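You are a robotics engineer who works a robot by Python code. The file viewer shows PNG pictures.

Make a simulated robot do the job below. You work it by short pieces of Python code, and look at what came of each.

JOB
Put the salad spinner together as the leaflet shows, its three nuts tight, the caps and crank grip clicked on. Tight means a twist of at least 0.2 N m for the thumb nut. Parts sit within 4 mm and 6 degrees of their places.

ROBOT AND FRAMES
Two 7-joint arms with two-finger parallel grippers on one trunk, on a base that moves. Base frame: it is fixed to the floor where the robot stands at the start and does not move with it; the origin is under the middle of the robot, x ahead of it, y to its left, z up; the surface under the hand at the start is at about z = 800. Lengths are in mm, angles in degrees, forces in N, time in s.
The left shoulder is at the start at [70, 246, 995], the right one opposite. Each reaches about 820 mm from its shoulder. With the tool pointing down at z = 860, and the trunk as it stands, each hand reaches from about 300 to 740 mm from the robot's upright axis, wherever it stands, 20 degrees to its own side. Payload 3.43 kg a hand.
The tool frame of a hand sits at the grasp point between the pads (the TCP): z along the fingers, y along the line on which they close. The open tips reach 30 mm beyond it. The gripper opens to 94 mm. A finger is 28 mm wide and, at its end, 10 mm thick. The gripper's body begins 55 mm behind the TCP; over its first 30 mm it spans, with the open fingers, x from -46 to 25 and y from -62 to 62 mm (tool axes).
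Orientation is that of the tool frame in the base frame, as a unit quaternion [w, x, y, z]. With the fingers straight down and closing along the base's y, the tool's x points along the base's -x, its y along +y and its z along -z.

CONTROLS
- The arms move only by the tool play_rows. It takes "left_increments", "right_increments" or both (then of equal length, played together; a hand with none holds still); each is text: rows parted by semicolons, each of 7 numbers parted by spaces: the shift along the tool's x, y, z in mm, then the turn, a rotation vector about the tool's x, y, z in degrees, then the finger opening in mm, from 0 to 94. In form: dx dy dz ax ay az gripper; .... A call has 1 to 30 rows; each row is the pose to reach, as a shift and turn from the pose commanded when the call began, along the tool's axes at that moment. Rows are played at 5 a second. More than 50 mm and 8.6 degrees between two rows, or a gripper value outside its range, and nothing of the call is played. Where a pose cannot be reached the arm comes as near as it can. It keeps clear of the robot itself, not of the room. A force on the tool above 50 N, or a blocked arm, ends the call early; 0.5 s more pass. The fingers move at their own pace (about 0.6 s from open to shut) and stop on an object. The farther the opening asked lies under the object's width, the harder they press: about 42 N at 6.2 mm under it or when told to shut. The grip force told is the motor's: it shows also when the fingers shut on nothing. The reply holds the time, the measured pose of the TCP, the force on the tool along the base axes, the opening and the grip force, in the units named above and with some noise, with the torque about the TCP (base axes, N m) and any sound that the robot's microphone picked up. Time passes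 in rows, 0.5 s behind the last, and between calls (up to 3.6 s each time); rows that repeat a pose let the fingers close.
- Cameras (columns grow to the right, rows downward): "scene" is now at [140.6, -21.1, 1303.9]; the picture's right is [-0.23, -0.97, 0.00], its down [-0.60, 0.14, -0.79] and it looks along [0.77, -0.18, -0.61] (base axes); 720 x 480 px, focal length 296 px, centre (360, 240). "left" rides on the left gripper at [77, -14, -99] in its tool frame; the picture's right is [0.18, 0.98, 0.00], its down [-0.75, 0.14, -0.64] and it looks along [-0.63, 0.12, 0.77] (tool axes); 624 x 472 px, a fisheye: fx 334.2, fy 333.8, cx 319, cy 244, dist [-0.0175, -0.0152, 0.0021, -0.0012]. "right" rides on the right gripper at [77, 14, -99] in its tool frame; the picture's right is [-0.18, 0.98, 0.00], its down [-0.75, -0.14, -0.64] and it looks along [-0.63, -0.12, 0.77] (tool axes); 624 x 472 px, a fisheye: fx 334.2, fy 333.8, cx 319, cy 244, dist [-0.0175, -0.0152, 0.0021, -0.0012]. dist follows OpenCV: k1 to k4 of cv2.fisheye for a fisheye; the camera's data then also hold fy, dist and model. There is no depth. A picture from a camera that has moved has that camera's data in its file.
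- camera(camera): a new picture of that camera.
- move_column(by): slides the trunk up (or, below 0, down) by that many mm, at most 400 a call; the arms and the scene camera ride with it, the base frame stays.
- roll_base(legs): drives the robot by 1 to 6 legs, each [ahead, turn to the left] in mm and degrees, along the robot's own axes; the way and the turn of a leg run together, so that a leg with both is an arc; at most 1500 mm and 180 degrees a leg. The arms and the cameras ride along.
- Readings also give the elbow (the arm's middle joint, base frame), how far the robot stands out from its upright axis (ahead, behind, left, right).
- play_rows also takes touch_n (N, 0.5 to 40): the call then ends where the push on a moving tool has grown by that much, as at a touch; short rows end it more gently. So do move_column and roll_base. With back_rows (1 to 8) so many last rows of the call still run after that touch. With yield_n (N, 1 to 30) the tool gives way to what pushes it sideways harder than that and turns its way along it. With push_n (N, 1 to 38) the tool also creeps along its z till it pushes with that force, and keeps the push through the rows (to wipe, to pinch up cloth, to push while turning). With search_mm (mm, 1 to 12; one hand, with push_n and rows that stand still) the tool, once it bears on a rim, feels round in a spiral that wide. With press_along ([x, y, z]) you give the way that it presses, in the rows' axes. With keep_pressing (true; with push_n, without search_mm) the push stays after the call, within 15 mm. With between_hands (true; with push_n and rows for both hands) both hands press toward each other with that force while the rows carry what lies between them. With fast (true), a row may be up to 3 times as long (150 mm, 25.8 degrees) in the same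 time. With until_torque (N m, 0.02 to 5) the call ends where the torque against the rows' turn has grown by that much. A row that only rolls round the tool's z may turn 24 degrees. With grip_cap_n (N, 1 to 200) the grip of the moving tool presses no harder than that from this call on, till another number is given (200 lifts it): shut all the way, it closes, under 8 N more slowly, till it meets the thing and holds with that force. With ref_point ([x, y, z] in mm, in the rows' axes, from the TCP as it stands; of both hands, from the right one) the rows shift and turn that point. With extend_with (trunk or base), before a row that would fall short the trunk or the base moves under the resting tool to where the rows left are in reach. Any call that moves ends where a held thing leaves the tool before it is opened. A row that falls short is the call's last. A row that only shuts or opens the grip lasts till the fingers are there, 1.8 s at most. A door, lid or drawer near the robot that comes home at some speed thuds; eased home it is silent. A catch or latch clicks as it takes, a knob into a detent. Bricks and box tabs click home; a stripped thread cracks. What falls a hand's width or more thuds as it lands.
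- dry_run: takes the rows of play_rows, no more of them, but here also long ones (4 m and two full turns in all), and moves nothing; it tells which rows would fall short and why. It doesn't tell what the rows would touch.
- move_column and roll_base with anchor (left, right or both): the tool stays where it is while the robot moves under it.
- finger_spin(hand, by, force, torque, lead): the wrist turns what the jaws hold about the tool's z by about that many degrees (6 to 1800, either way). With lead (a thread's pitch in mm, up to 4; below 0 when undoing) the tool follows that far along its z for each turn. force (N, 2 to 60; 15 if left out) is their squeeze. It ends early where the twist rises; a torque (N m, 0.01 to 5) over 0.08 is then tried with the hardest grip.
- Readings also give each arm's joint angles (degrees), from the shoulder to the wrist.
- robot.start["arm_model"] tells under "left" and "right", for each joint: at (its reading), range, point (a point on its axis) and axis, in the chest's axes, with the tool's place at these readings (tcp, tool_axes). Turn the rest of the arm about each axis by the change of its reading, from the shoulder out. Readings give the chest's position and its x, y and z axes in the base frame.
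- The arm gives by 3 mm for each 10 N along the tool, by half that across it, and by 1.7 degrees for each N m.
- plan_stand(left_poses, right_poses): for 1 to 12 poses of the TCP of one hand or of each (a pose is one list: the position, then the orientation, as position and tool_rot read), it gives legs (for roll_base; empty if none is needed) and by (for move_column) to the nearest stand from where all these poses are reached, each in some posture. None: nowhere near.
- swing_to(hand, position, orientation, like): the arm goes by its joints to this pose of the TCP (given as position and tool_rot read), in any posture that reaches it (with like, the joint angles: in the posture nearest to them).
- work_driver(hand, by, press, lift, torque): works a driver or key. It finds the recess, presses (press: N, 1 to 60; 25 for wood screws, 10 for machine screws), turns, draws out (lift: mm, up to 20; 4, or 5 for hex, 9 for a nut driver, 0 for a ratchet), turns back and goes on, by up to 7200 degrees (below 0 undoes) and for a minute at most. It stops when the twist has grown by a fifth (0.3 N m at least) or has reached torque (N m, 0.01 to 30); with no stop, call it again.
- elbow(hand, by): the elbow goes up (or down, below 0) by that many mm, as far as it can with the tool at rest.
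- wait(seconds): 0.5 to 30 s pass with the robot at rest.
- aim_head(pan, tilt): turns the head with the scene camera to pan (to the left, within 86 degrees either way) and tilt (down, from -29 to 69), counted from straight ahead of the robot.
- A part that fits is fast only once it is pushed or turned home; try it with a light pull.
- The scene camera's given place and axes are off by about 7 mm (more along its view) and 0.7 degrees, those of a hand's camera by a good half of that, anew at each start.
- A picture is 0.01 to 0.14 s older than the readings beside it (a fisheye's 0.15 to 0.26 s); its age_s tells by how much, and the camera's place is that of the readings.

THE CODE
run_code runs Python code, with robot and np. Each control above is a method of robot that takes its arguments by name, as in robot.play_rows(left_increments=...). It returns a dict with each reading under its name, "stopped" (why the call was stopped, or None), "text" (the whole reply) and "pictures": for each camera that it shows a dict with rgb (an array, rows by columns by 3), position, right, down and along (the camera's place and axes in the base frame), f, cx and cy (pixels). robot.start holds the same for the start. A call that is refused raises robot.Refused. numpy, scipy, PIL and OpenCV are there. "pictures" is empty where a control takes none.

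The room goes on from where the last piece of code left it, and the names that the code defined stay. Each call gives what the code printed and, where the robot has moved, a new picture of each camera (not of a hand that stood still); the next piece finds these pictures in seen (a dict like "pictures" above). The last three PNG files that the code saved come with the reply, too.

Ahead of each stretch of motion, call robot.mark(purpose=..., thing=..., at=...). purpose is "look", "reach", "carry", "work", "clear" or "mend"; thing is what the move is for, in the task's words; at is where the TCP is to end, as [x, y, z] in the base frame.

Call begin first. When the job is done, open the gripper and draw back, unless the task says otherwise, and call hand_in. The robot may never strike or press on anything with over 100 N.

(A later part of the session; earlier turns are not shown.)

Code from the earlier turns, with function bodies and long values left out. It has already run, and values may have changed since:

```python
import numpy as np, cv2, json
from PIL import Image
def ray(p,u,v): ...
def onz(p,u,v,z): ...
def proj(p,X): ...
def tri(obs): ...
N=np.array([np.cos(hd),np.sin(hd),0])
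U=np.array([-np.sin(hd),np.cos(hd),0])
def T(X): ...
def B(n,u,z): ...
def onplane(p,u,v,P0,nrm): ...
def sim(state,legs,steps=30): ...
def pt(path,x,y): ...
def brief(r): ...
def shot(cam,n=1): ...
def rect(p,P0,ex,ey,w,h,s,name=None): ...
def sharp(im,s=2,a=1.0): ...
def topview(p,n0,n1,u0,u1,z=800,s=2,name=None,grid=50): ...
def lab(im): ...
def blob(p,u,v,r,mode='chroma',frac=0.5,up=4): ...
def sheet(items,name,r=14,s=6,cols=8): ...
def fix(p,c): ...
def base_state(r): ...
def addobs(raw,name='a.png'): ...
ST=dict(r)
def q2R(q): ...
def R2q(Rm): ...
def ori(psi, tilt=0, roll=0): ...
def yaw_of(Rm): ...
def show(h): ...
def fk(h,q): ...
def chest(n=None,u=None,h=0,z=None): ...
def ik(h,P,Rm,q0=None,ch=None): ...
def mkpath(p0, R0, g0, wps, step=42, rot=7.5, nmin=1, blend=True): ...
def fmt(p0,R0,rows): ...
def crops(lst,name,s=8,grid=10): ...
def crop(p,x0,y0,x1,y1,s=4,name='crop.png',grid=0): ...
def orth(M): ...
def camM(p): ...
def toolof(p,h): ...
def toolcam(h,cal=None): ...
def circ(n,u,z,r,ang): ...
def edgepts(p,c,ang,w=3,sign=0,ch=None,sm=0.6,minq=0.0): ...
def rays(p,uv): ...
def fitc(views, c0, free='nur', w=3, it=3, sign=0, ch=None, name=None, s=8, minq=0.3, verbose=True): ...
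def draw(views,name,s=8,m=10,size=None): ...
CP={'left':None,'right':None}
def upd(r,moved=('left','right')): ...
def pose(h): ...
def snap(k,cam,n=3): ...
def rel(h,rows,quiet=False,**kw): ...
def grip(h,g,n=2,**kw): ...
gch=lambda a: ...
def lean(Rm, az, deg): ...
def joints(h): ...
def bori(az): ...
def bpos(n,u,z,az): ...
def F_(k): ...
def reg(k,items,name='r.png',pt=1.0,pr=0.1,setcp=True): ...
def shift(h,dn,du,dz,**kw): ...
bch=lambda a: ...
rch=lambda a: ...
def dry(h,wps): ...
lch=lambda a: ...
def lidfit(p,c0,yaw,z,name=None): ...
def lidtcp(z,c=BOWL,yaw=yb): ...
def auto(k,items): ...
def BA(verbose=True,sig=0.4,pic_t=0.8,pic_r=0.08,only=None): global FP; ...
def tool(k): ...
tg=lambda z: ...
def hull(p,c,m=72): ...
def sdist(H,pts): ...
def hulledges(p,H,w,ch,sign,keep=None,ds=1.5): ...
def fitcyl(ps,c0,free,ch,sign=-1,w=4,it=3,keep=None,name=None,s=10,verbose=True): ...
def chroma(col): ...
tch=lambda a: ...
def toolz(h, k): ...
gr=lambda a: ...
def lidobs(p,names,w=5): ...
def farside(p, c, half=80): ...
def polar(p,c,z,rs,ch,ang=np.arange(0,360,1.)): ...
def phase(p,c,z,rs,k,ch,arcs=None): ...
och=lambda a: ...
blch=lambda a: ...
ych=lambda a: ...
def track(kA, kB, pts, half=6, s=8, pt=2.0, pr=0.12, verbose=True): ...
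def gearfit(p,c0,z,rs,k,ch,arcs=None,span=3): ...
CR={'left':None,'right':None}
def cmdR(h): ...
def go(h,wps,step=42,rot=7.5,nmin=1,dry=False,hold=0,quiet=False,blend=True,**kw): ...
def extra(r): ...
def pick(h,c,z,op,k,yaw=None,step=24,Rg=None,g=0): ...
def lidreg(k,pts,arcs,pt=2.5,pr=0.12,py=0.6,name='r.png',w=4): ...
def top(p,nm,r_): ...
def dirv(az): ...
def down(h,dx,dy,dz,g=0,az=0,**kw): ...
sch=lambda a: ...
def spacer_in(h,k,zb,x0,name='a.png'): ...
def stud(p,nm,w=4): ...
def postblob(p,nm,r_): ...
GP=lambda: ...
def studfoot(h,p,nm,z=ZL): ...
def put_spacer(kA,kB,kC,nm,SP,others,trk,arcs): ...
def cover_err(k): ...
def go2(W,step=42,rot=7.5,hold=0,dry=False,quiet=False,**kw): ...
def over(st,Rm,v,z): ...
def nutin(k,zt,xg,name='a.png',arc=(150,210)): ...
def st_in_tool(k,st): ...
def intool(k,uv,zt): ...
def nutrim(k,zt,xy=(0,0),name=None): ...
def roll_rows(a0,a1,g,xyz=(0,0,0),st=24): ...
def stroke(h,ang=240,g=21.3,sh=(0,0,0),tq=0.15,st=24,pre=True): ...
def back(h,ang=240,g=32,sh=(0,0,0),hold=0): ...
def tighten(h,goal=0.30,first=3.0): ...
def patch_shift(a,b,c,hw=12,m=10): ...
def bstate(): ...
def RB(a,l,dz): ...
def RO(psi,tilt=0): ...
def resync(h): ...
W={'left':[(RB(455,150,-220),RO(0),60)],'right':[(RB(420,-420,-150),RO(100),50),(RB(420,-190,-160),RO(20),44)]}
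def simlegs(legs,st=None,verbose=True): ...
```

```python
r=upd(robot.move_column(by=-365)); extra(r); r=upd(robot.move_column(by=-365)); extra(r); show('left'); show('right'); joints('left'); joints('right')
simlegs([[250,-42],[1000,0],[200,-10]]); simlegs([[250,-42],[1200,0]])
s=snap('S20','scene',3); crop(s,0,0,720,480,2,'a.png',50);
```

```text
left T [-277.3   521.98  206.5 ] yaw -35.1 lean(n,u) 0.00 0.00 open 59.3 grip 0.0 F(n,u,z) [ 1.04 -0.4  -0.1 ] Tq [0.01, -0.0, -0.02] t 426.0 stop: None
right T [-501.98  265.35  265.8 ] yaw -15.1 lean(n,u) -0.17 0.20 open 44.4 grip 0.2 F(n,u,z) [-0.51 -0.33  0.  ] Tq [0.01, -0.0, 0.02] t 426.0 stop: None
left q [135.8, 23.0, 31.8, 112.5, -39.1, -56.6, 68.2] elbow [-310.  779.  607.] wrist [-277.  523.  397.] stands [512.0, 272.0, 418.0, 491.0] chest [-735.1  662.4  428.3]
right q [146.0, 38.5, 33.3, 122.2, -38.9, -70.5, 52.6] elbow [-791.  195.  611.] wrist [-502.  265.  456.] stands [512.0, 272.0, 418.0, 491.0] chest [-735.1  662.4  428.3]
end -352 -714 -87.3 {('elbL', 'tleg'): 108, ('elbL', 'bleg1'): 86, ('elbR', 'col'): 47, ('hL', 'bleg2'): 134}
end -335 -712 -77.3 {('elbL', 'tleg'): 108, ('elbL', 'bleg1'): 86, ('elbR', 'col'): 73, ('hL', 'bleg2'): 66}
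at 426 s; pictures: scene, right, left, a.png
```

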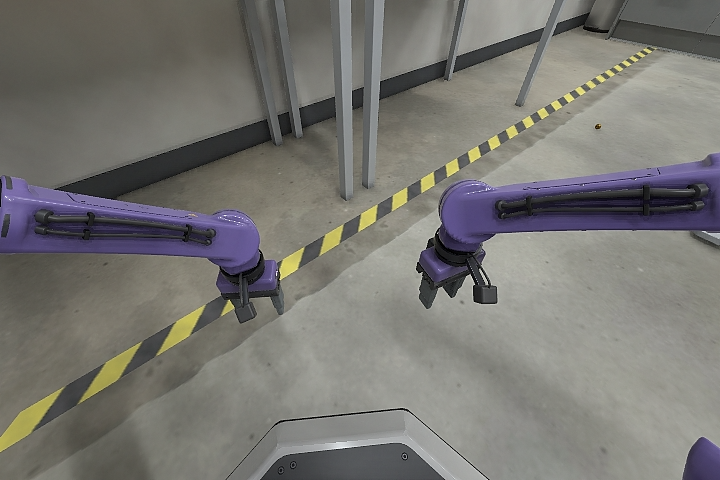

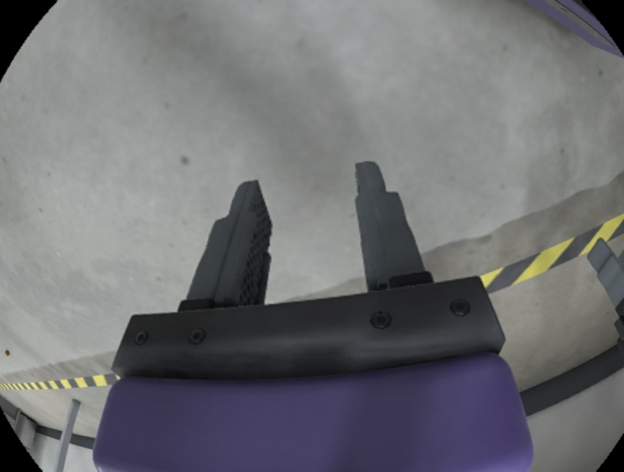

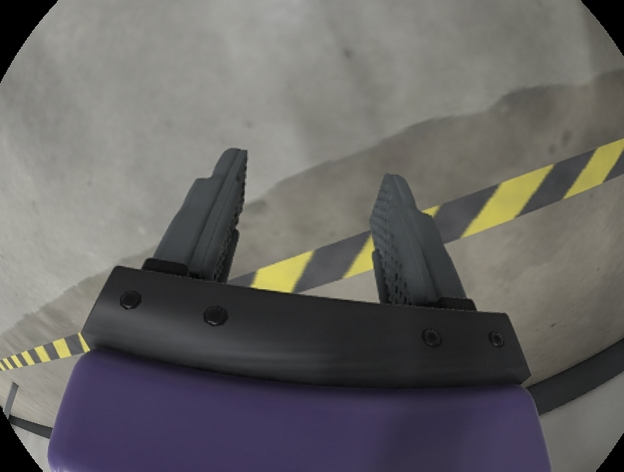

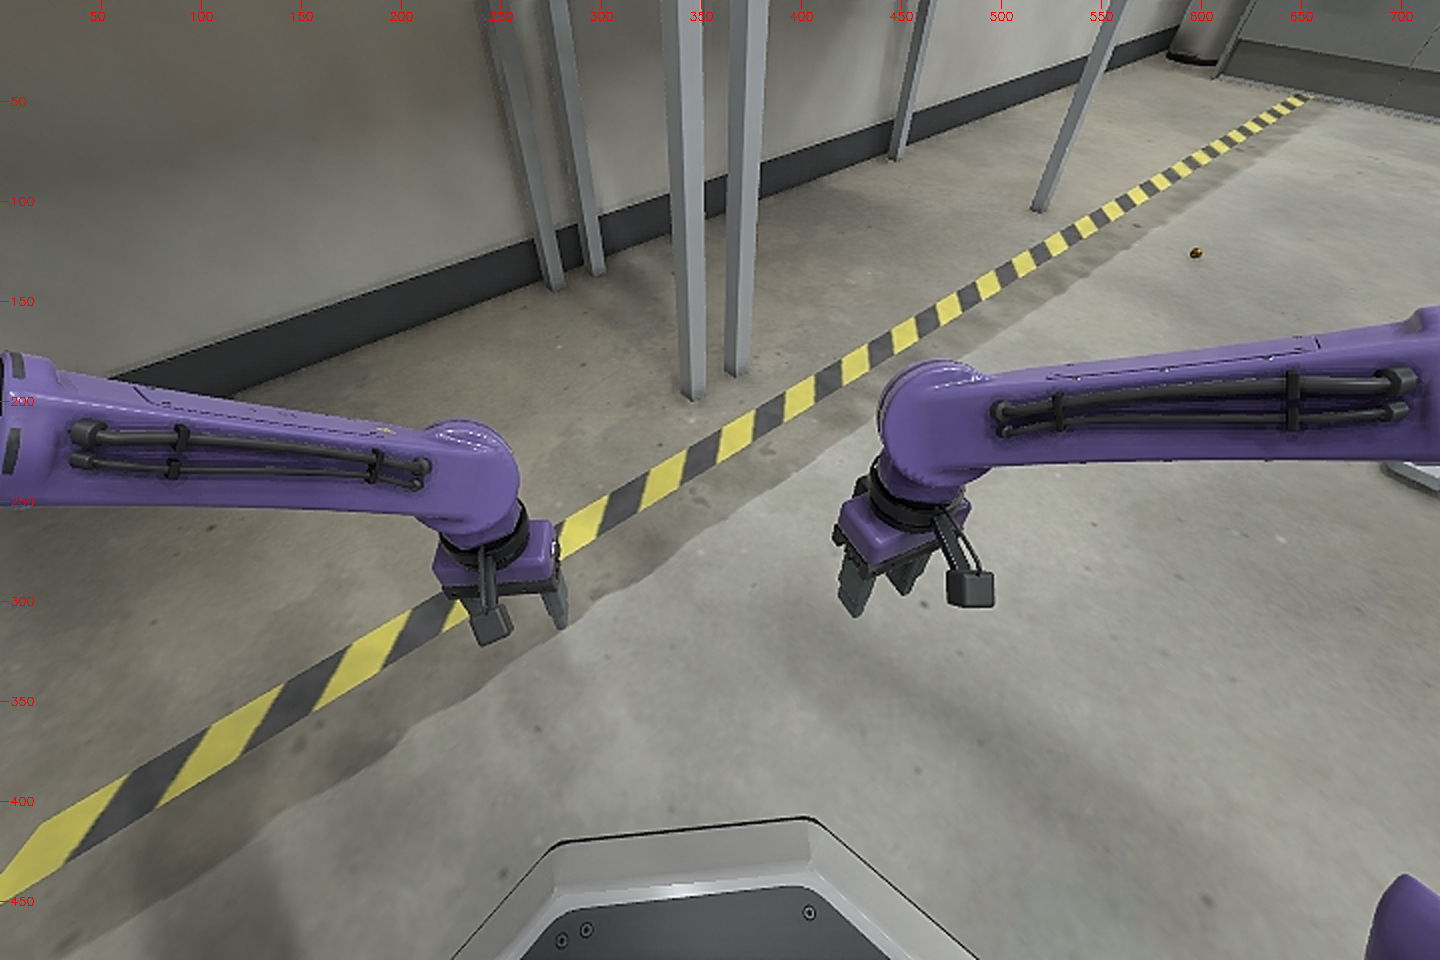

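```python
s19=F_('S19'); s20=F_('S20')
print('nut',T(tri([(s19,533.6,227.3),(s20,597.6,126.3)])[0]),T(onz(s20,597.6,126.3,10)))
cb=T(onz(s19,613,298,30)); print('column foot',cb)
im=crop(s19,560,150,720,360,5,None,20)
for z in range(0,1100,100):
    a=(proj(s19,B(cb[0],cb[1],z))-[560,150]+.5)*5; cv2.circle(im,(int(a[0]),int(a[1])),3,(255,0,0),-1); cv2.putText(im,str(z),(int(a[0])-45,int(a[1])),0,0.5,(255,0,0),1)
Image.fromarray(im).save('a.png'); crop(s20,583,112,613,142,20,'b.png',5);
```

```text
nut [ -325.09 -1287.09     9.13] [ -326.87 -1285.04    10.  ]
column foot [ -892.83 -1071.3     30.  ]
at 426 s; pictures: a.png, b.png
```

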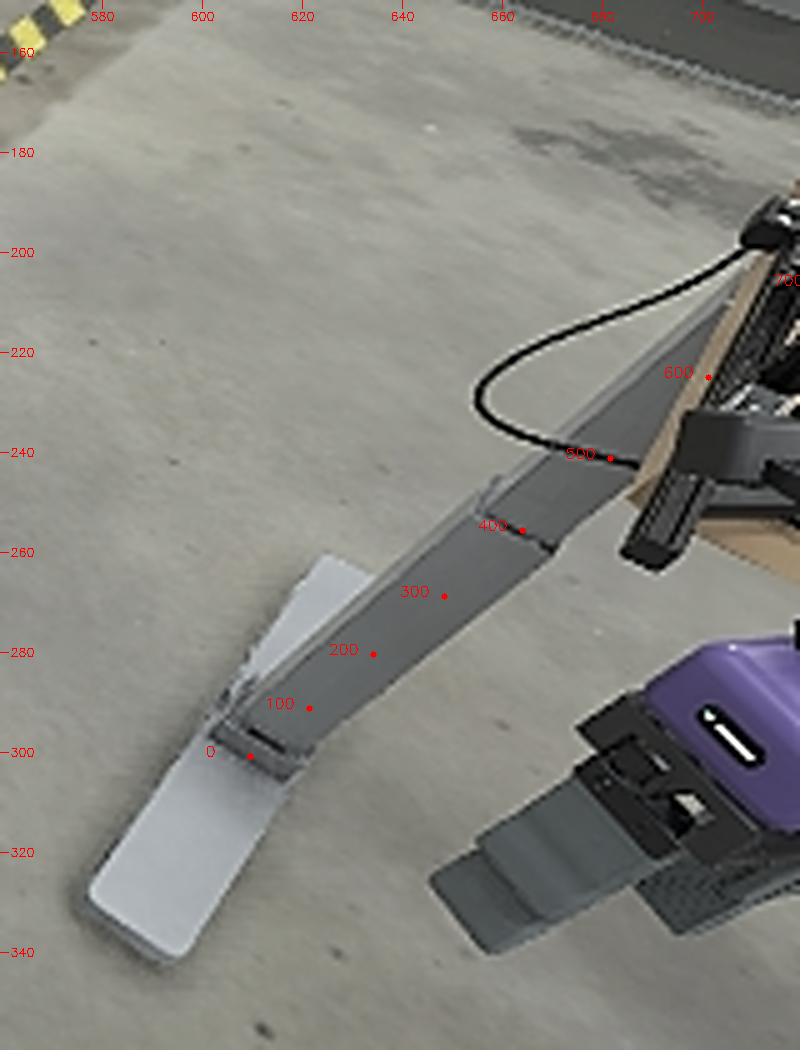

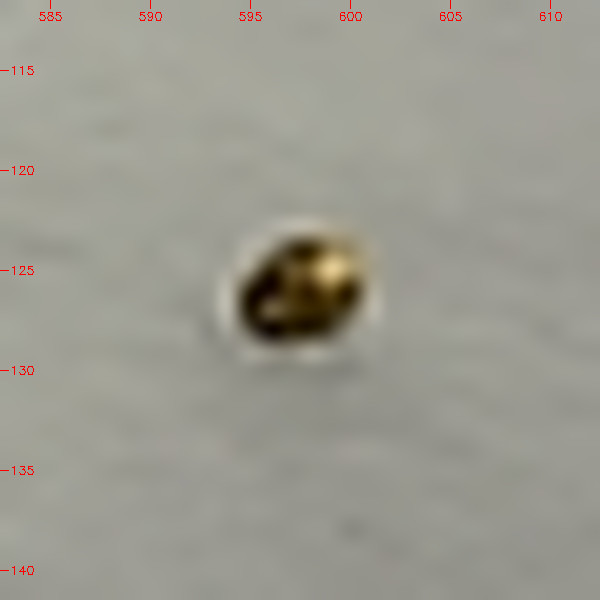

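```python
resync('right'); resync('left')
go('right',[(RB(540,-120,-240),RO(0),60)]); joints('right')
simlegs([[250,-42],[1200,0]]); simlegs([[250,-41],[900,0],[300,-4]])
```

```text
right T [-362.72  250.78  188.5 ] yaw -35.2 lean(n,u) 0.13 -0.22 open 60.2 grip 0.0 F(n,u,z) [-0.47  0.52 -0.5 ] Tq [0.02, 0.02, 0.01] t 427.7 stop: None
right q [121.9, 15.2, 37.3, 88.6, -33.1, -64.0, 62.8] elbow [-647.  226.  556.] wrist [-363.  252.  377.] stands [598.0, 272.0, 418.0, 379.0] chest [-734.4  661.3  425. ]
end -334 -713 -77.3 {('elbL', 'tleg'): 101, ('elbL', 'bleg1'): 79, ('hL', 'bleg2'): 65}
end -322 -709 -80.3 {('elbL', 'tleg'): 89, ('elbL', 'bleg1'): 65, ('hL', 'bleg2'): 69, ('shL', 'bleg1'): 143}
at 428 s; pictures: scene, right
```

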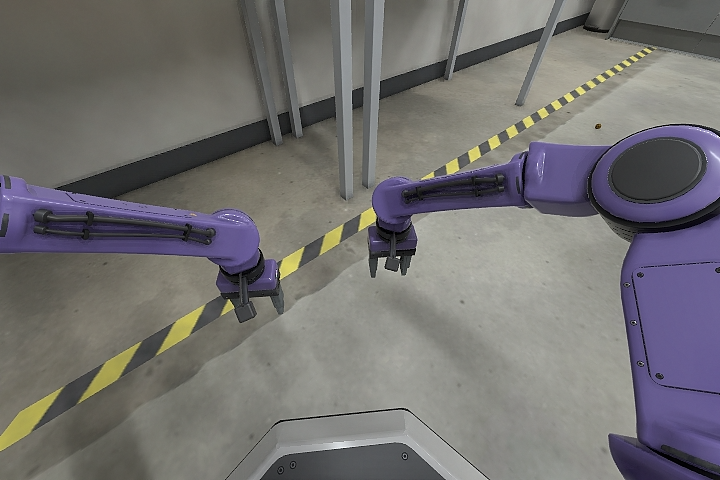

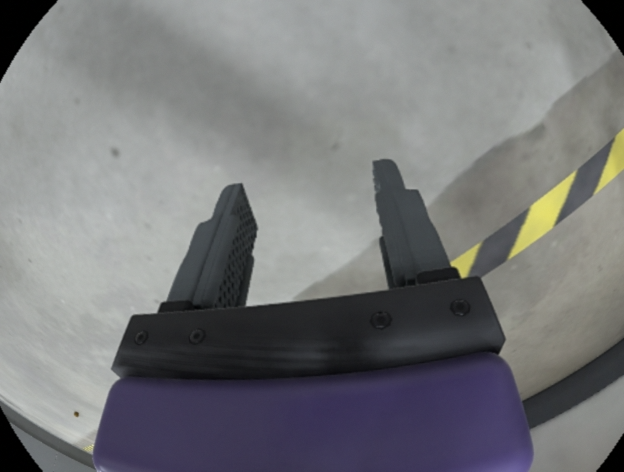

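```python
simlegs([[250,-43],[1210,0]])
r=upd(robot.roll_base(legs=[[250,-43],[1210,0]])); extra(r); print(bstate(), r['stopped'])
r=upd(robot.wait(seconds=0.5)); show('right')
s=snap('S21','scene',3); q=snap('R59','right'); X=B(-325,-1287,9); a=proj(s,X); b=proj(q,X); print(a,b)
crops([(s,int(a[0])-25,int(a[1])-25,50,50),(q,int(b[0])-30,int(b[1])-30,60,60)],'a.png',s=12)
```

```text
end -355 -728 -78.3 {('elbL', 'tleg'): 112, ('elbL', 'bleg1'): 92, ('hL', 'bleg2'): 80}
(np.float64(-371.71090355486024), np.float64(-735.45594985589), np.float64(-79.25232715954789), np.float64(426.6)) None
right T [ -388.13 -1289.17   189.2 ] yaw -79.1 lean(n,u) -0.14 -0.43 open 60.2 grip 0.1 F(n,u,z) [-0.61  0.67  0.4 ] Tq [0.0, 0.03, -0.02] t 436.2 stop: None
R59 tool by cam [ -388.91 -1289.4    188.42] yaw -79.16 lean -0.14 -0.38
[359.55 302.43] [388.24 104.86]
at 436 s; pictures: scene, right, left, a.png
```

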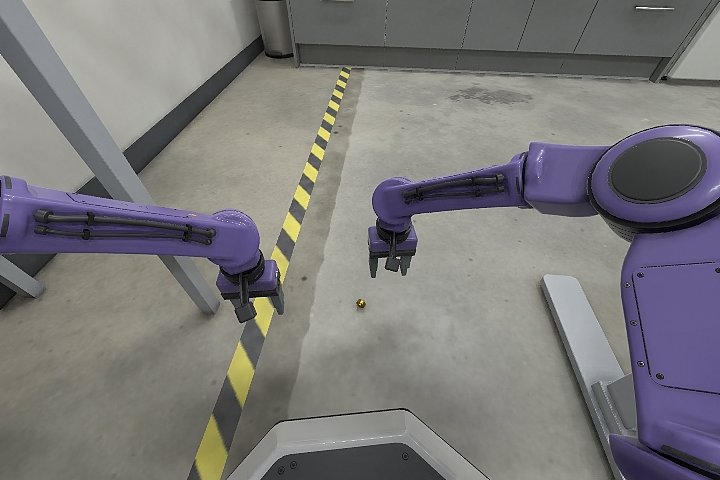

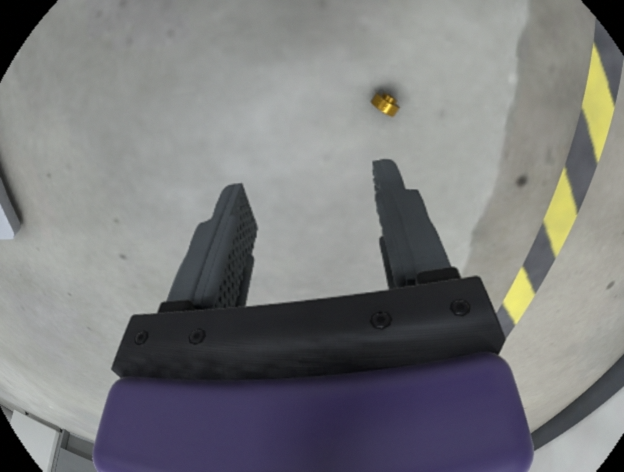

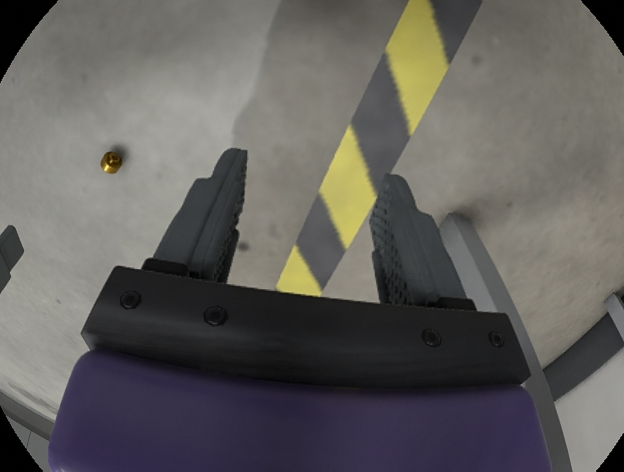

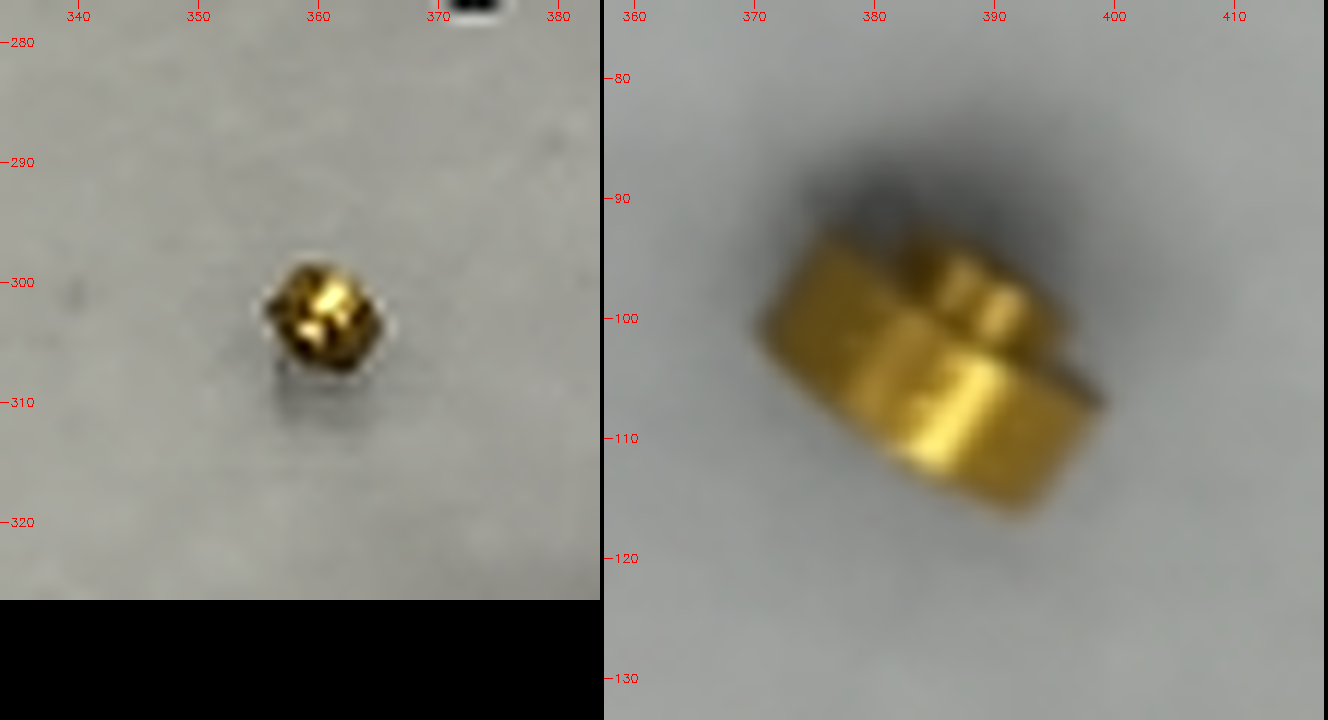

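```python
p=snap('L69','left')
Xn,res=tri([(q,385.0,104.8),(p,111.3,162.3),(s,360.6,302.6)]); print(T(Xn),res)
a=[T(onz(q,*uv,12)) for uv in [(376.3,93),(399.3,107),(370.3,101),(392.5,116.7)]]; print(np.round(a,1))
e=(a[1]-a[0]+a[3]-a[2])/2; az=np.degrees(np.arctan2(e[1],e[0])); print('disc plane az',az,np.linalg.norm(e),'centre',np.mean(a,0),'collar',T(onz(q,390,96.5,12)))
crop(p,91,142,131,182,16,'a.png',5);
```

```text
L69 tool by cam [ -138.5  -1153.55   205.19] yaw -79.23 lean 0.13 -0.02
[ -327.86 -1287.13     7.54] [array([-0.2, -0.5]), array([0. , 0.8]), array([-0. ,  0.2])]
[[ -336.9 -1275.9    12. ]
 [ -315.6 -1287.4    12. ]
 [ -341.6 -1283.5    12. ]
 [ -320.8 -1297.1    12. ]]
disc plane az -30.64719521040284 24.554622097185 centre [ -328.73 -1285.96    12.  ] collar [ -324.77 -1278.23    12.  ]
at 436 s; pictures: a.png
```

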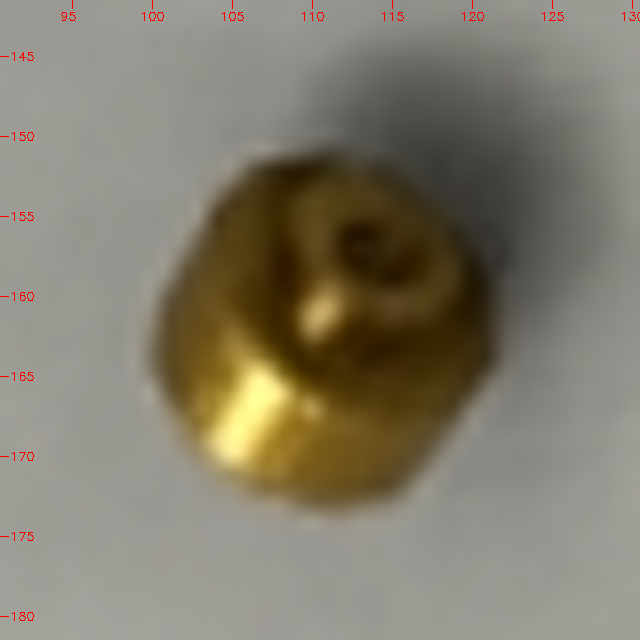

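```python
resync('right'); CP['right']=tool('R59'); dd=np.array([np.cos(np.radians(59.4)),np.sin(np.radians(59.4))]); cN=np.array([-328.5,-1286.5])
t=cN+dd*14
go('right',[(B(t[0],t[1],85),ori(-30.6),60)],hold=2,step=35); joints('right')
q=snap('R60','right'); b=proj(q,B(*cN,9)); print(b); crop(q,b[0]-35,b[1]-35,b[0]+35,b[1]+35,14,'a.png',10);
```

```text
right T [ -320.79 -1273.87    83.2 ] yaw -30.5 lean(n,u) -0.16 0.44 open 60.2 grip 0.0 F(n,u,z) [-0.08 -0.21  0.5 ] Tq [-0.01, -0.03, 0.0] t 438.3 stop: None
right q [101.3, 6.8, 45.4, 75.2, -46.1, -62.6, 22.8] elbow [ -558. -1134.   463.] wrist [ -319. -1274.   275.] stands [596.0, 272.0, 417.0, 336.0] chest [-371.1 -735.6  428.5]
R60 tool by cam [ -320.77 -1272.71    84.4 ] yaw -30.48 lean -0.16 0.38
[286.23 161.12]
at 438 s; pictures: scene, right, a.png
```

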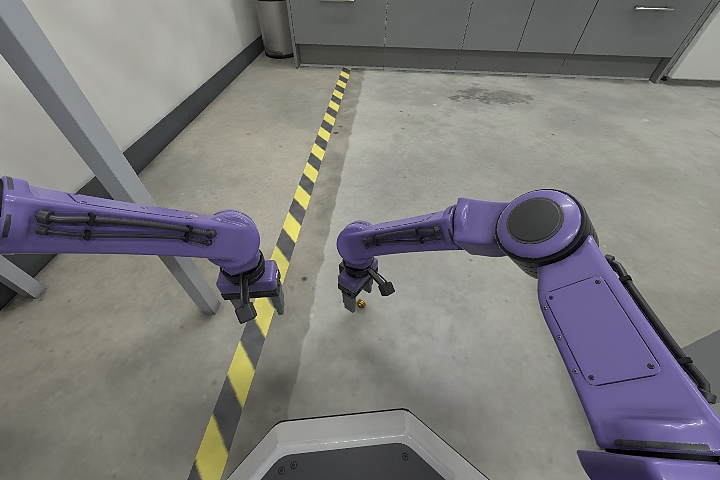

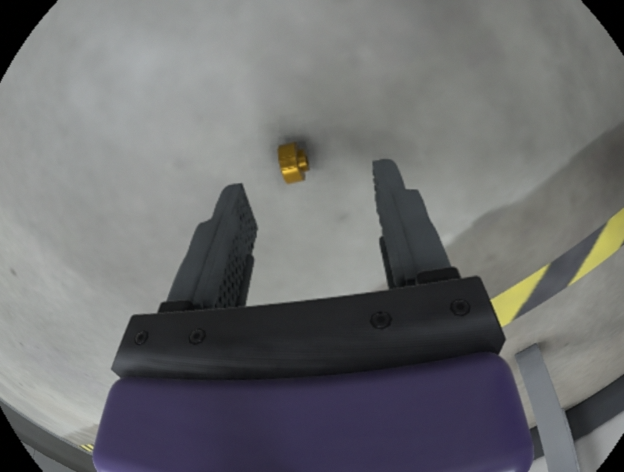

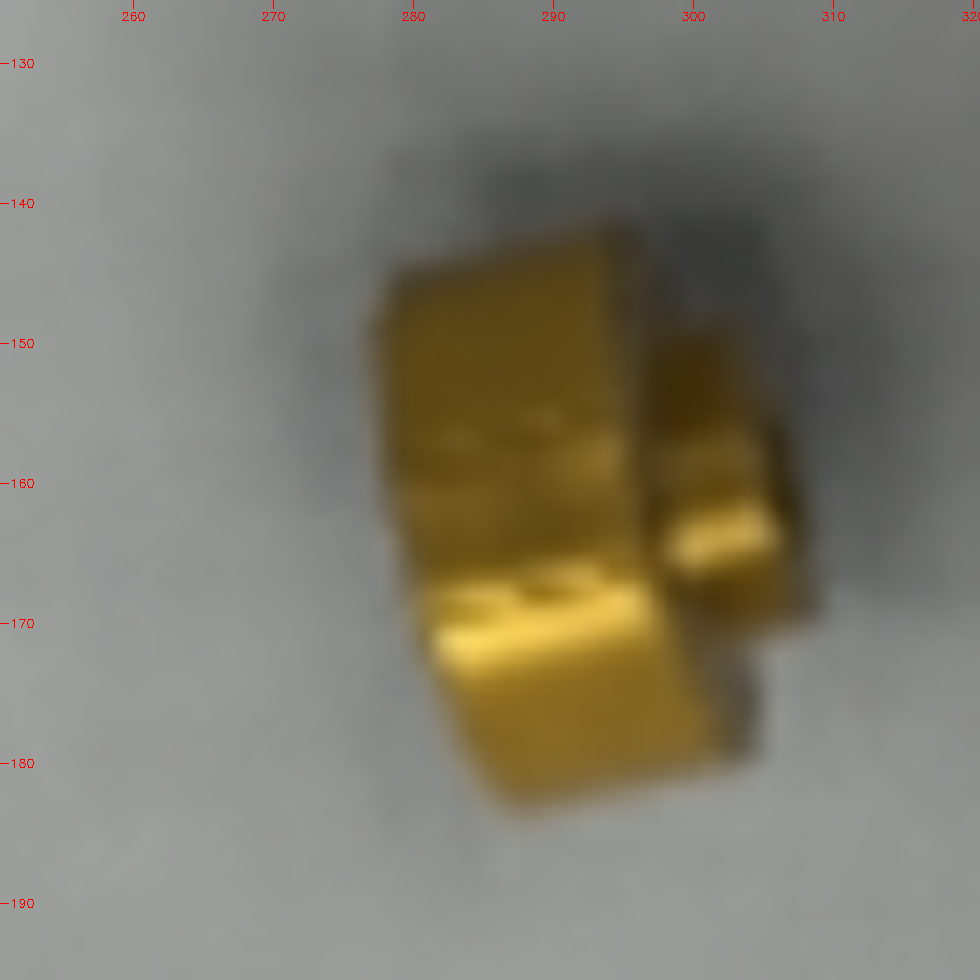

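```python
q9=F_('R59'); X,res=tri([(q,290.6,162.4),(q9,384.7,104.9)]); print(T(X),res)
X2,res=tri([(q,290.6,162.4),(F_('L69'),110.5,163)]); print(T(X2),res)
s=snap('S22','scene',4); crop(s,345,285,380,320,20,'a.png',5)
P_,Rm=tool('R60')
for z in (4,8,12):
    f=lambda uv:Rm.inv().apply(onz(q,*uv,z)-P_).round(1)
    print(z,'disc',f((279,144.7)),f((295,141)),f((287.5,184)),f((304.2,180.3)),'collar',f((303,148.3)),f((309,170.3)))
print('legs z', [T(tri([(F_('S20'),*a),(F_('S21'),*b)])[0]) for a,b in [((520.5,105.5),(211,313))]])
```

```text
[ -327.48 -1285.74    10.39] [array([-2.5,  0.1]), array([ 1.2, -1.1])]
[ -326.8  -1284.37    11.5 ] [array([-0.1,  0.3]), array([-0. , -0.2])]
4 disc [  8.6 -18.8  80.4] [ 9.1 -8.9 80.4] [-19.1 -20.1  80.2] [-18.5  -9.   80.3] collar [ 3.4 -5.2 80.4] [-12.1  -4.6  80.3]
8 disc [ 10.2 -18.   76.4] [10.6 -8.3 76.4] [-16.9 -19.2  76.2] [-16.4  -8.4  76.3] collar [ 5.1 -4.7 76.4] [-10.   -4.1  76.3]
12 disc [ 11.8 -17.2  72.4] [12.2 -7.7 72.4] [-14.8 -18.4  72.2] [-14.2  -7.8  72.3] collar [ 6.8 -4.2 72.4] [-8.  -3.6 72.3]
legs z [array([   59.02, -1216.83,     7.38])]
at 438 s; pictures: a.png
```

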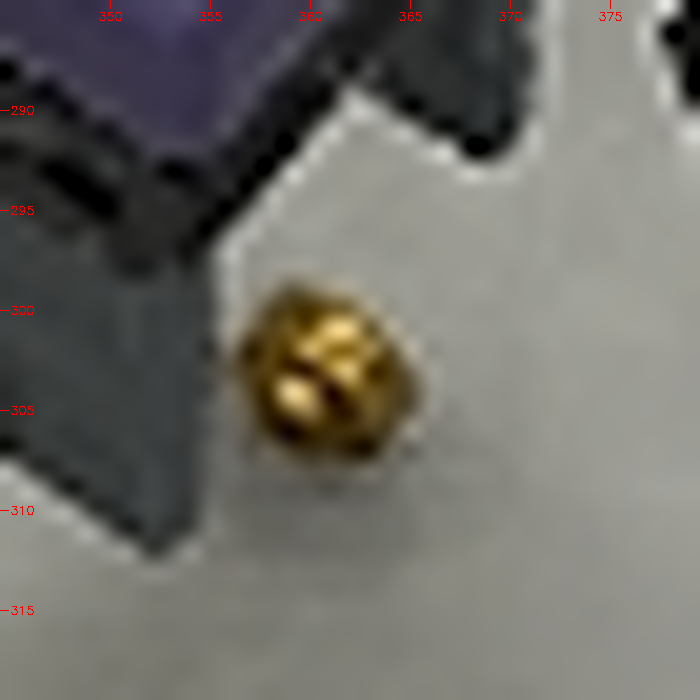

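```python
rows=[[-0.7,3,15,0,0,0,60],[-1.3,6,30,0,0,0,60],[-1.3,8,36.5,0,0,0,60],[-1.3,11.5,36.8,0,0,0,60],[-1.3,15,36,0,0,0,60],[-1.3,18.5,35,0,0,0,60],[-1.3,22,34,0,0,0,60],[-1.3,24.5,33,0,0,0,60],[-1.3,24.5,33,0,0,0,60]]
rel('right',rows)
q=snap('R61','right',1); crop(q,200,130,400,280,6,'a.png',10);
```

```text
right T [ -308.13 -1253.16    51.4 ] yaw -30.5 lean(n,u) -0.15 0.33 open 60.2 grip 0.1 F(n,u,z) [ 0.11 -0.57 -0.3 ] Tq [-0.03, 0.02, -0.03] t 440.5 stop: None
R61 tool by cam [ -308.27 -1252.3     50.1 ] yaw -30.53 lean -0.17 0.36
at 440 s; pictures: scene, right, a.png
```

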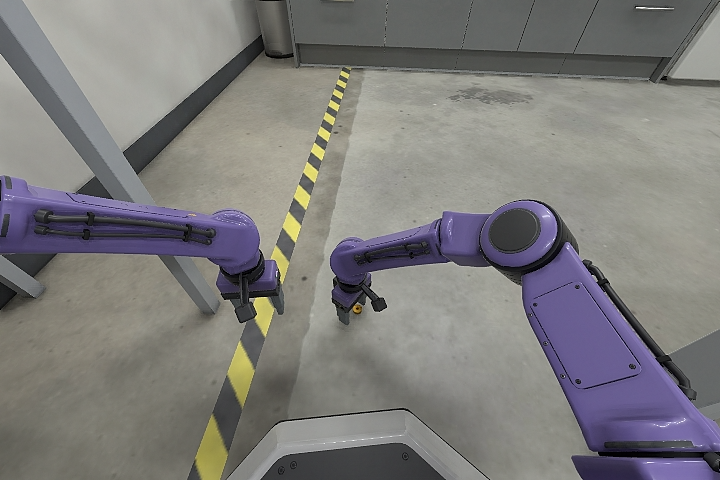

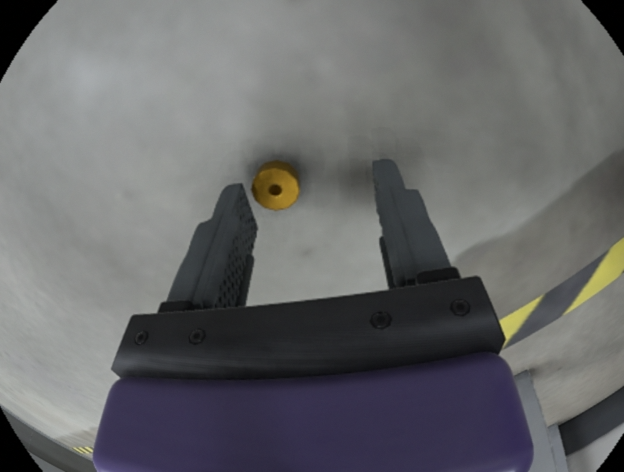

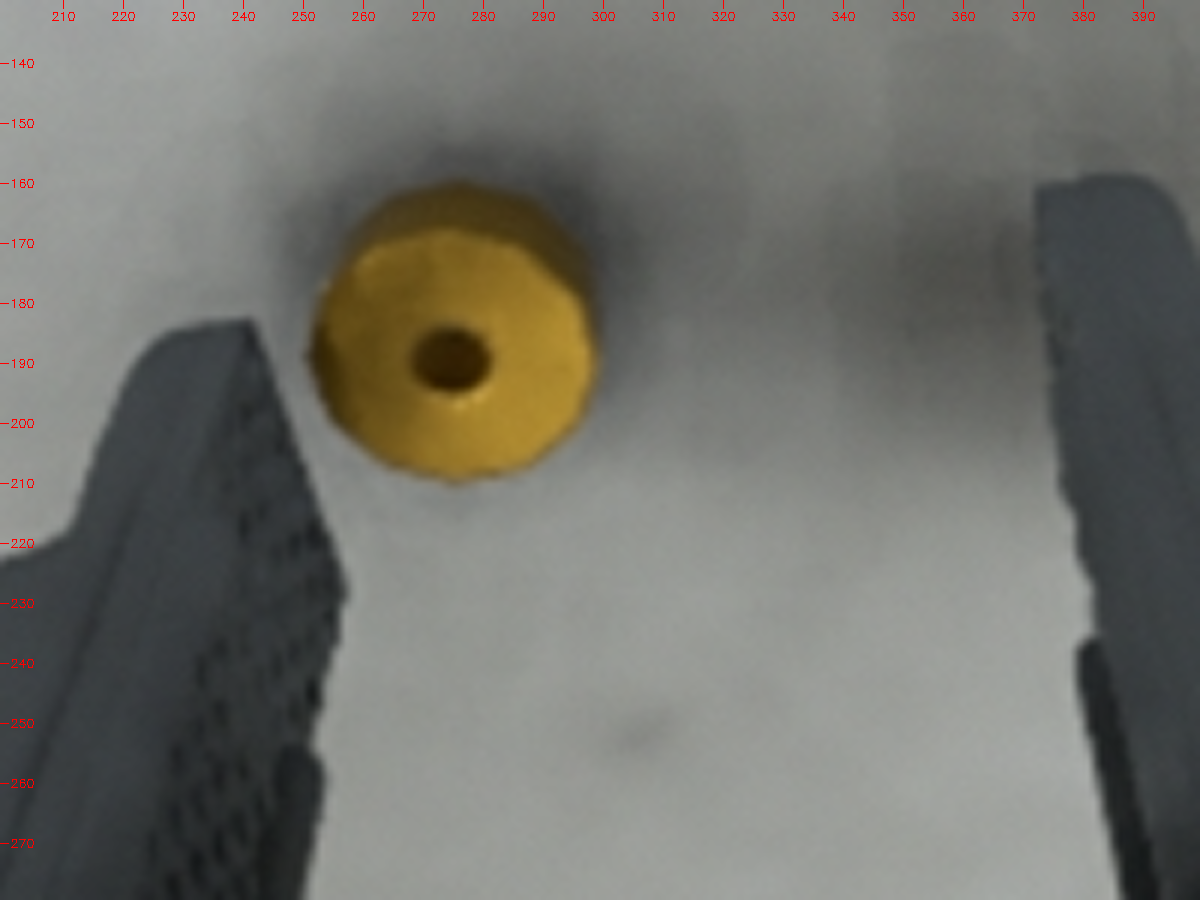

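```python
q=snap('R61','right',3); P_,Rm=tool('R61')
for z in (11,13,15):
    X=T(onz(q,274.8,189.3,z)); c=fitc([(q,None)],(X[0],X[1],z,3.3),'nur',w=2,sign=1,ch=gr,verbose=False); c2=fitc([(q,[(-130,70)])],(X[0],X[1],z,12),'nur',w=3,sign=-1,ch=ych,verbose=False); print(z,Rm.inv().apply(B(*c[:3])-P_).round(2),Rm.inv().apply(B(*c2[:3])-P_).round(2),c2[3].round(2))
```

```text
R61 tool by cam [ -308.27 -1252.3     50.1 ] yaw -30.53 lean -0.17 0.36
11 [  1.37 -18.47  39.04] [  1.42 -18.4   39.04] 11.95
13 [  2.49 -17.95  37.05] [  2.53 -17.88  37.05] 11.78
15 [  3.6  -17.43  35.05] [  3.64 -17.37  35.06] 11.62
at 440 s; pictures: none, as the robot has not moved
```

```python
rel('right',[[1,-10,2,0,0,0,52],[1.8,-18.1,8,0,0,0,42]],quiet=True)
r=rel('right',[[0,0,z,0,0,0,40] for z in (4,8,11,13,15,17,19)],touch_n=3)
q=snap('R62','right'); crop(q,250,140,380,260,7,'a.png',10);
```

```text
right T [ -318.17 -1267.84    30.9 ] yaw -30.5 lean(n,u) -0.26 0.32 open 40.2 grip 0.1 F(n,u,z) [0.24 0.48 0.8 ] Tq [-0.01, 0.01, -0.01] t 443.2 stop: stopped in row 7 (right hand): the force on the tool changed by as much as was asked; the commanded pose now lies on the row's line, as far along as the tool got
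R62 tool by cam [ -318.41 -1267.58    30.31] yaw -30.52 lean -0.11 0.20
at 443 s; pictures: scene, right, a.png
```

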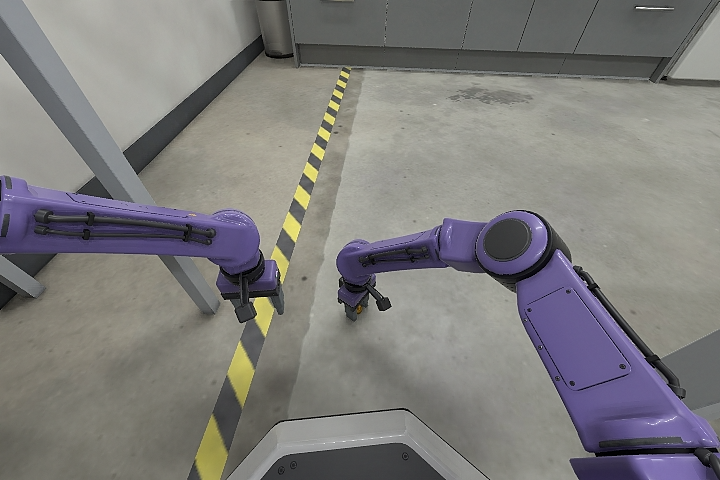

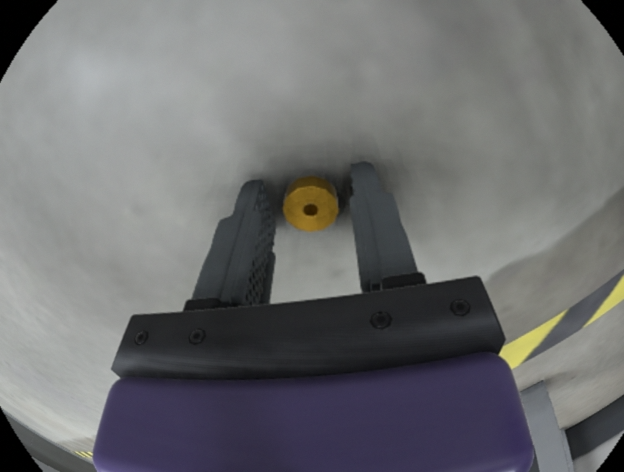

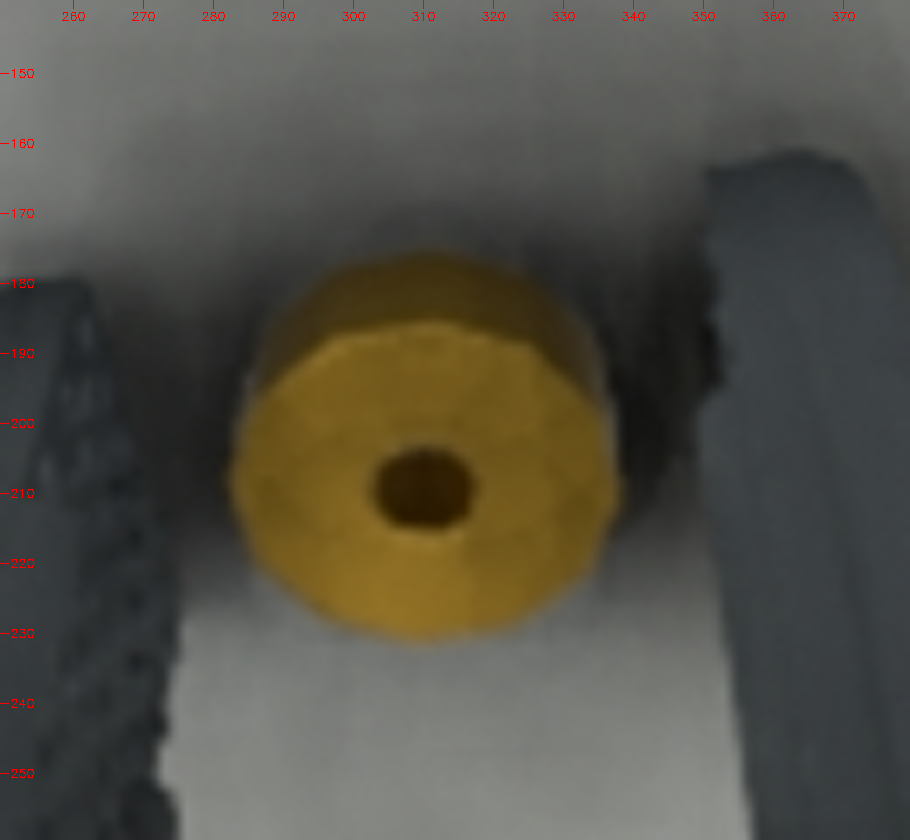

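```python
def vphase(k,zt,uvs,cuv):
    c=intool(k,cuv,zt); a=[]
    for uv in uvs:
        d=intool(k,uv,zt)-c; a.append(np.degrees(np.arctan2(d[1],d[0]))); 
    print('centre',c,'vertex angles',np.round(a,1),'mod30',np.round(np.mod(a,30),1),'r',[round(float(np.linalg.norm(intool(k,uv,zt)-c)),1) for uv in uvs])
vphase('R62',16.3,[(311,185.5),(297,188.3),(325,189),(282.5,208),(338.3,209.5)],(310.2,209.5))
crops([(F_('R45'),278,170,65,70),(F_('R55'),278,170,65,70),(F_('R62'),278,170,65,70)],'a.png',s=7)
```

```text
centre [ 1.23  0.22 16.3 ] vertex angles [ 12.8 -16.   41.7 -75.5 100.3] mod30 [12.8 14.  11.7 14.5 10.3] r [12.2, 12.2, 12.3, 12.2, 12.3]
at 443 s; pictures: a.png
```

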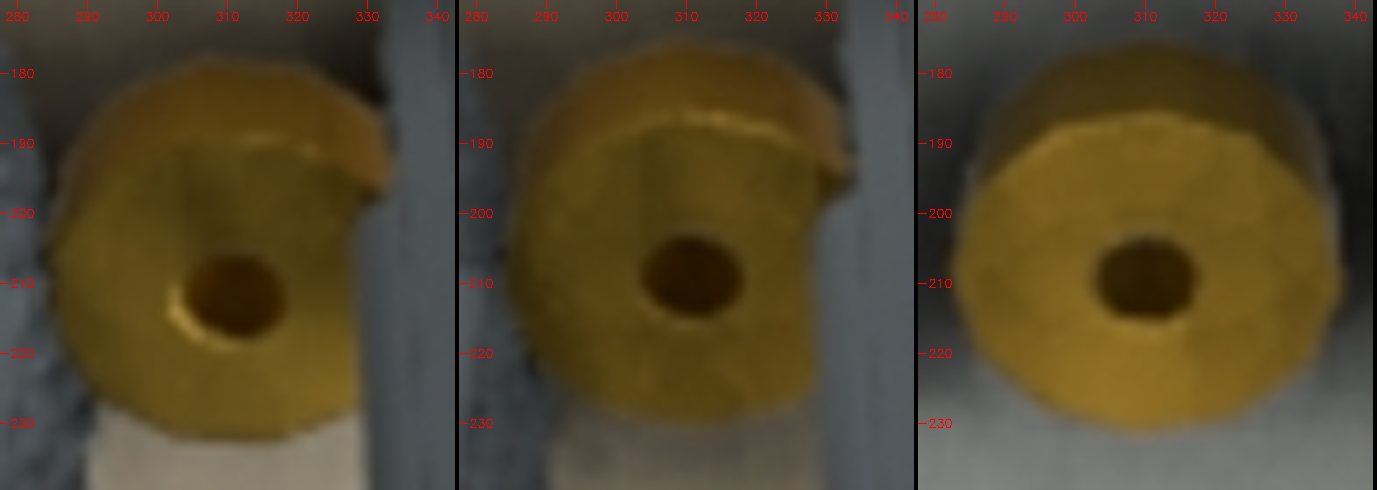

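```python
rel('right',[[1.0,0.2,-0.5,0,0,0,30],[1.0,0.2,-0.5,0,0,0,19.5],[1.0,0.2,-0.5,0,0,0,19.5]])
q=snap('R63','right'); ZN=toolz('right','R63')-14; print(ZN); vR=nutin('R63',ZN,0,None)
CR['right']=ori(-30.5)
go('right',[(B(-319,-1268,70),ori(-31),19.5),(RB(500,-110,-245),RO(20),19.5)],step=25,hold=1)
q2=snap('R64','right'); nutin('R64',ZN,0,None); crops([(q,275,165,70,75),(q2,275,165,70,75)],'a.png',s=9); joints('right')
```

```text
right T [ -317.5  -1267.09    29.9 ] yaw -30.5 lean(n,u) -0.26 0.32 open 23.4 grip 24.7 F(n,u,z) [-0.39  0.73  0.2 ] Tq [0.01, 0.01, -0.01] t 443.9 stop: None
R63 tool by cam [ -318.04 -1266.95    30.9 ] yaw -30.51 lean -0.12 0.20
16.398869700422804
bore [ -319.02 -1266.4     14.5      3.12] in tool [ 1.07 -0.05 16.4 ]
right T [ -387.67 -1248.07   182.3 ] yaw -59.1 lean(n,u) 0.10 -0.13 open 23.4 grip 24.8 F(n,u,z) [-0.65 -0.18 -0.3 ] Tq [0.0, 0.0, 0.01] t 446.1 stop: None
R64 tool by cam [ -387.47 -1246.91   181.49] yaw -59.16 lean -0.02 -0.08
bore [ -388.08 -1246.16   165.09     3.11] in tool [ 0.97 -0.12 16.4 ]
right q [123.7, 17.6, 38.6, 98.3, -39.4, -60.6, 49.7] elbow [ -622. -1107.   562.] wrist [ -387. -1248.   372.] stands [556.0, 272.0, 417.0, 389.0] chest [-371.2 -735.6  428. ]
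at 446 s; pictures: scene, right, a.png
```

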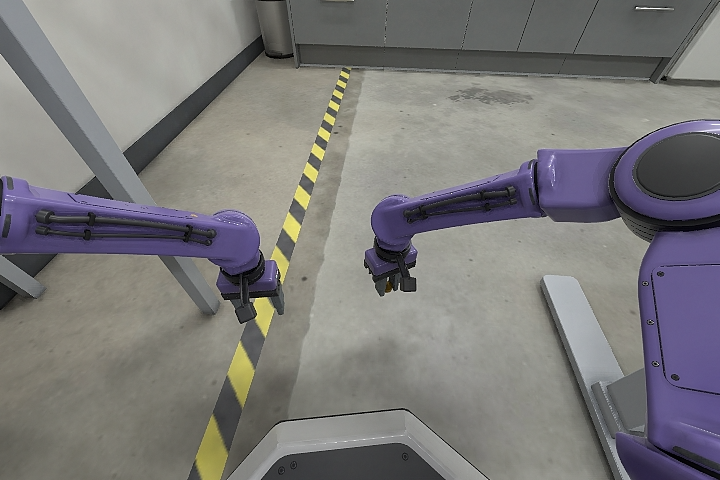

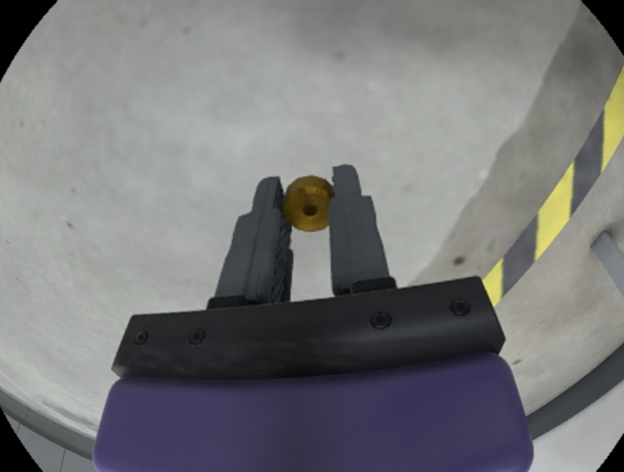

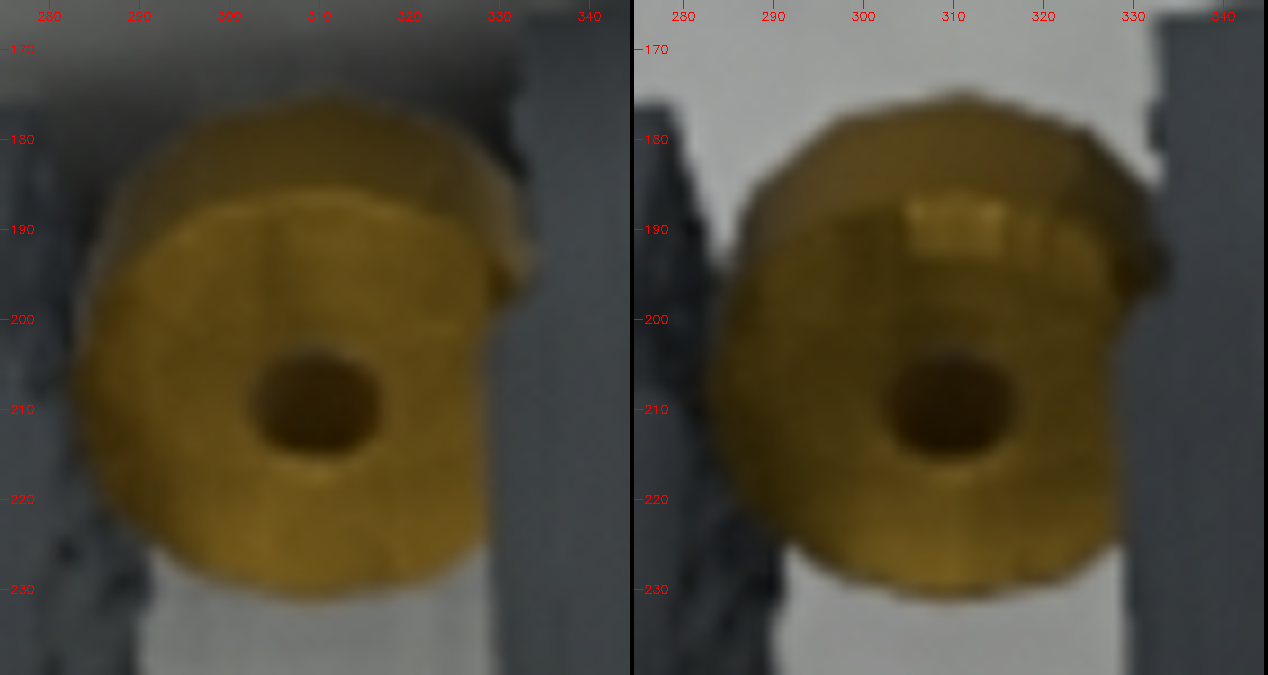

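```python
legs=[[-1250,0],[-167,79.25]]; simlegs(legs)
robot.mark(purpose='mend',thing='thumb nut (bring it back)',at=B(362.5,624,985).tolist())
r=upd(robot.roll_base(legs=legs)); extra(r); print(bstate(), r['stopped']); show('right'); show('left')
q2=snap('R65','right'); nutin('R65',ZN,0,None)
```

```text
end -723 591 0.0 {('elbL', 'tleg'): 125, ('elbL', 'bleg1'): 106, ('elbR', 'col'): 123, ('hL', 'bleg2'): 110}
(np.float64(-725.5864894316192), np.float64(588.4977199227699), np.float64(1.2655351165195456), np.float64(427.4)) None
right T [-224.02  489.88  181.  ] yaw 21.3 lean(n,u) 0.10 0.06 open 23.4 grip 24.7 F(n,u,z) [-0.48  0.38 -0.3 ] Tq [-0.02, -0.04, 0.0] t 456.1 stop: None
left T [-274.34  749.78  205.8 ] yaw 1.3 lean(n,u) 0.06 0.15 open 59.3 grip 0.1 F(n,u,z) [-1.24  0.63  1.  ] Tq [-0.01, 0.01, 0.01] t 456.1 stop: None
R65 tool by cam [-223.9   490.23  180.16] yaw 21.29 lean 0.16 0.16
bore [-224.84  490.17  163.76    2.74] in tool [ 0.97  0.26 16.4 ]
at 456 s; pictures: scene, right, left
```

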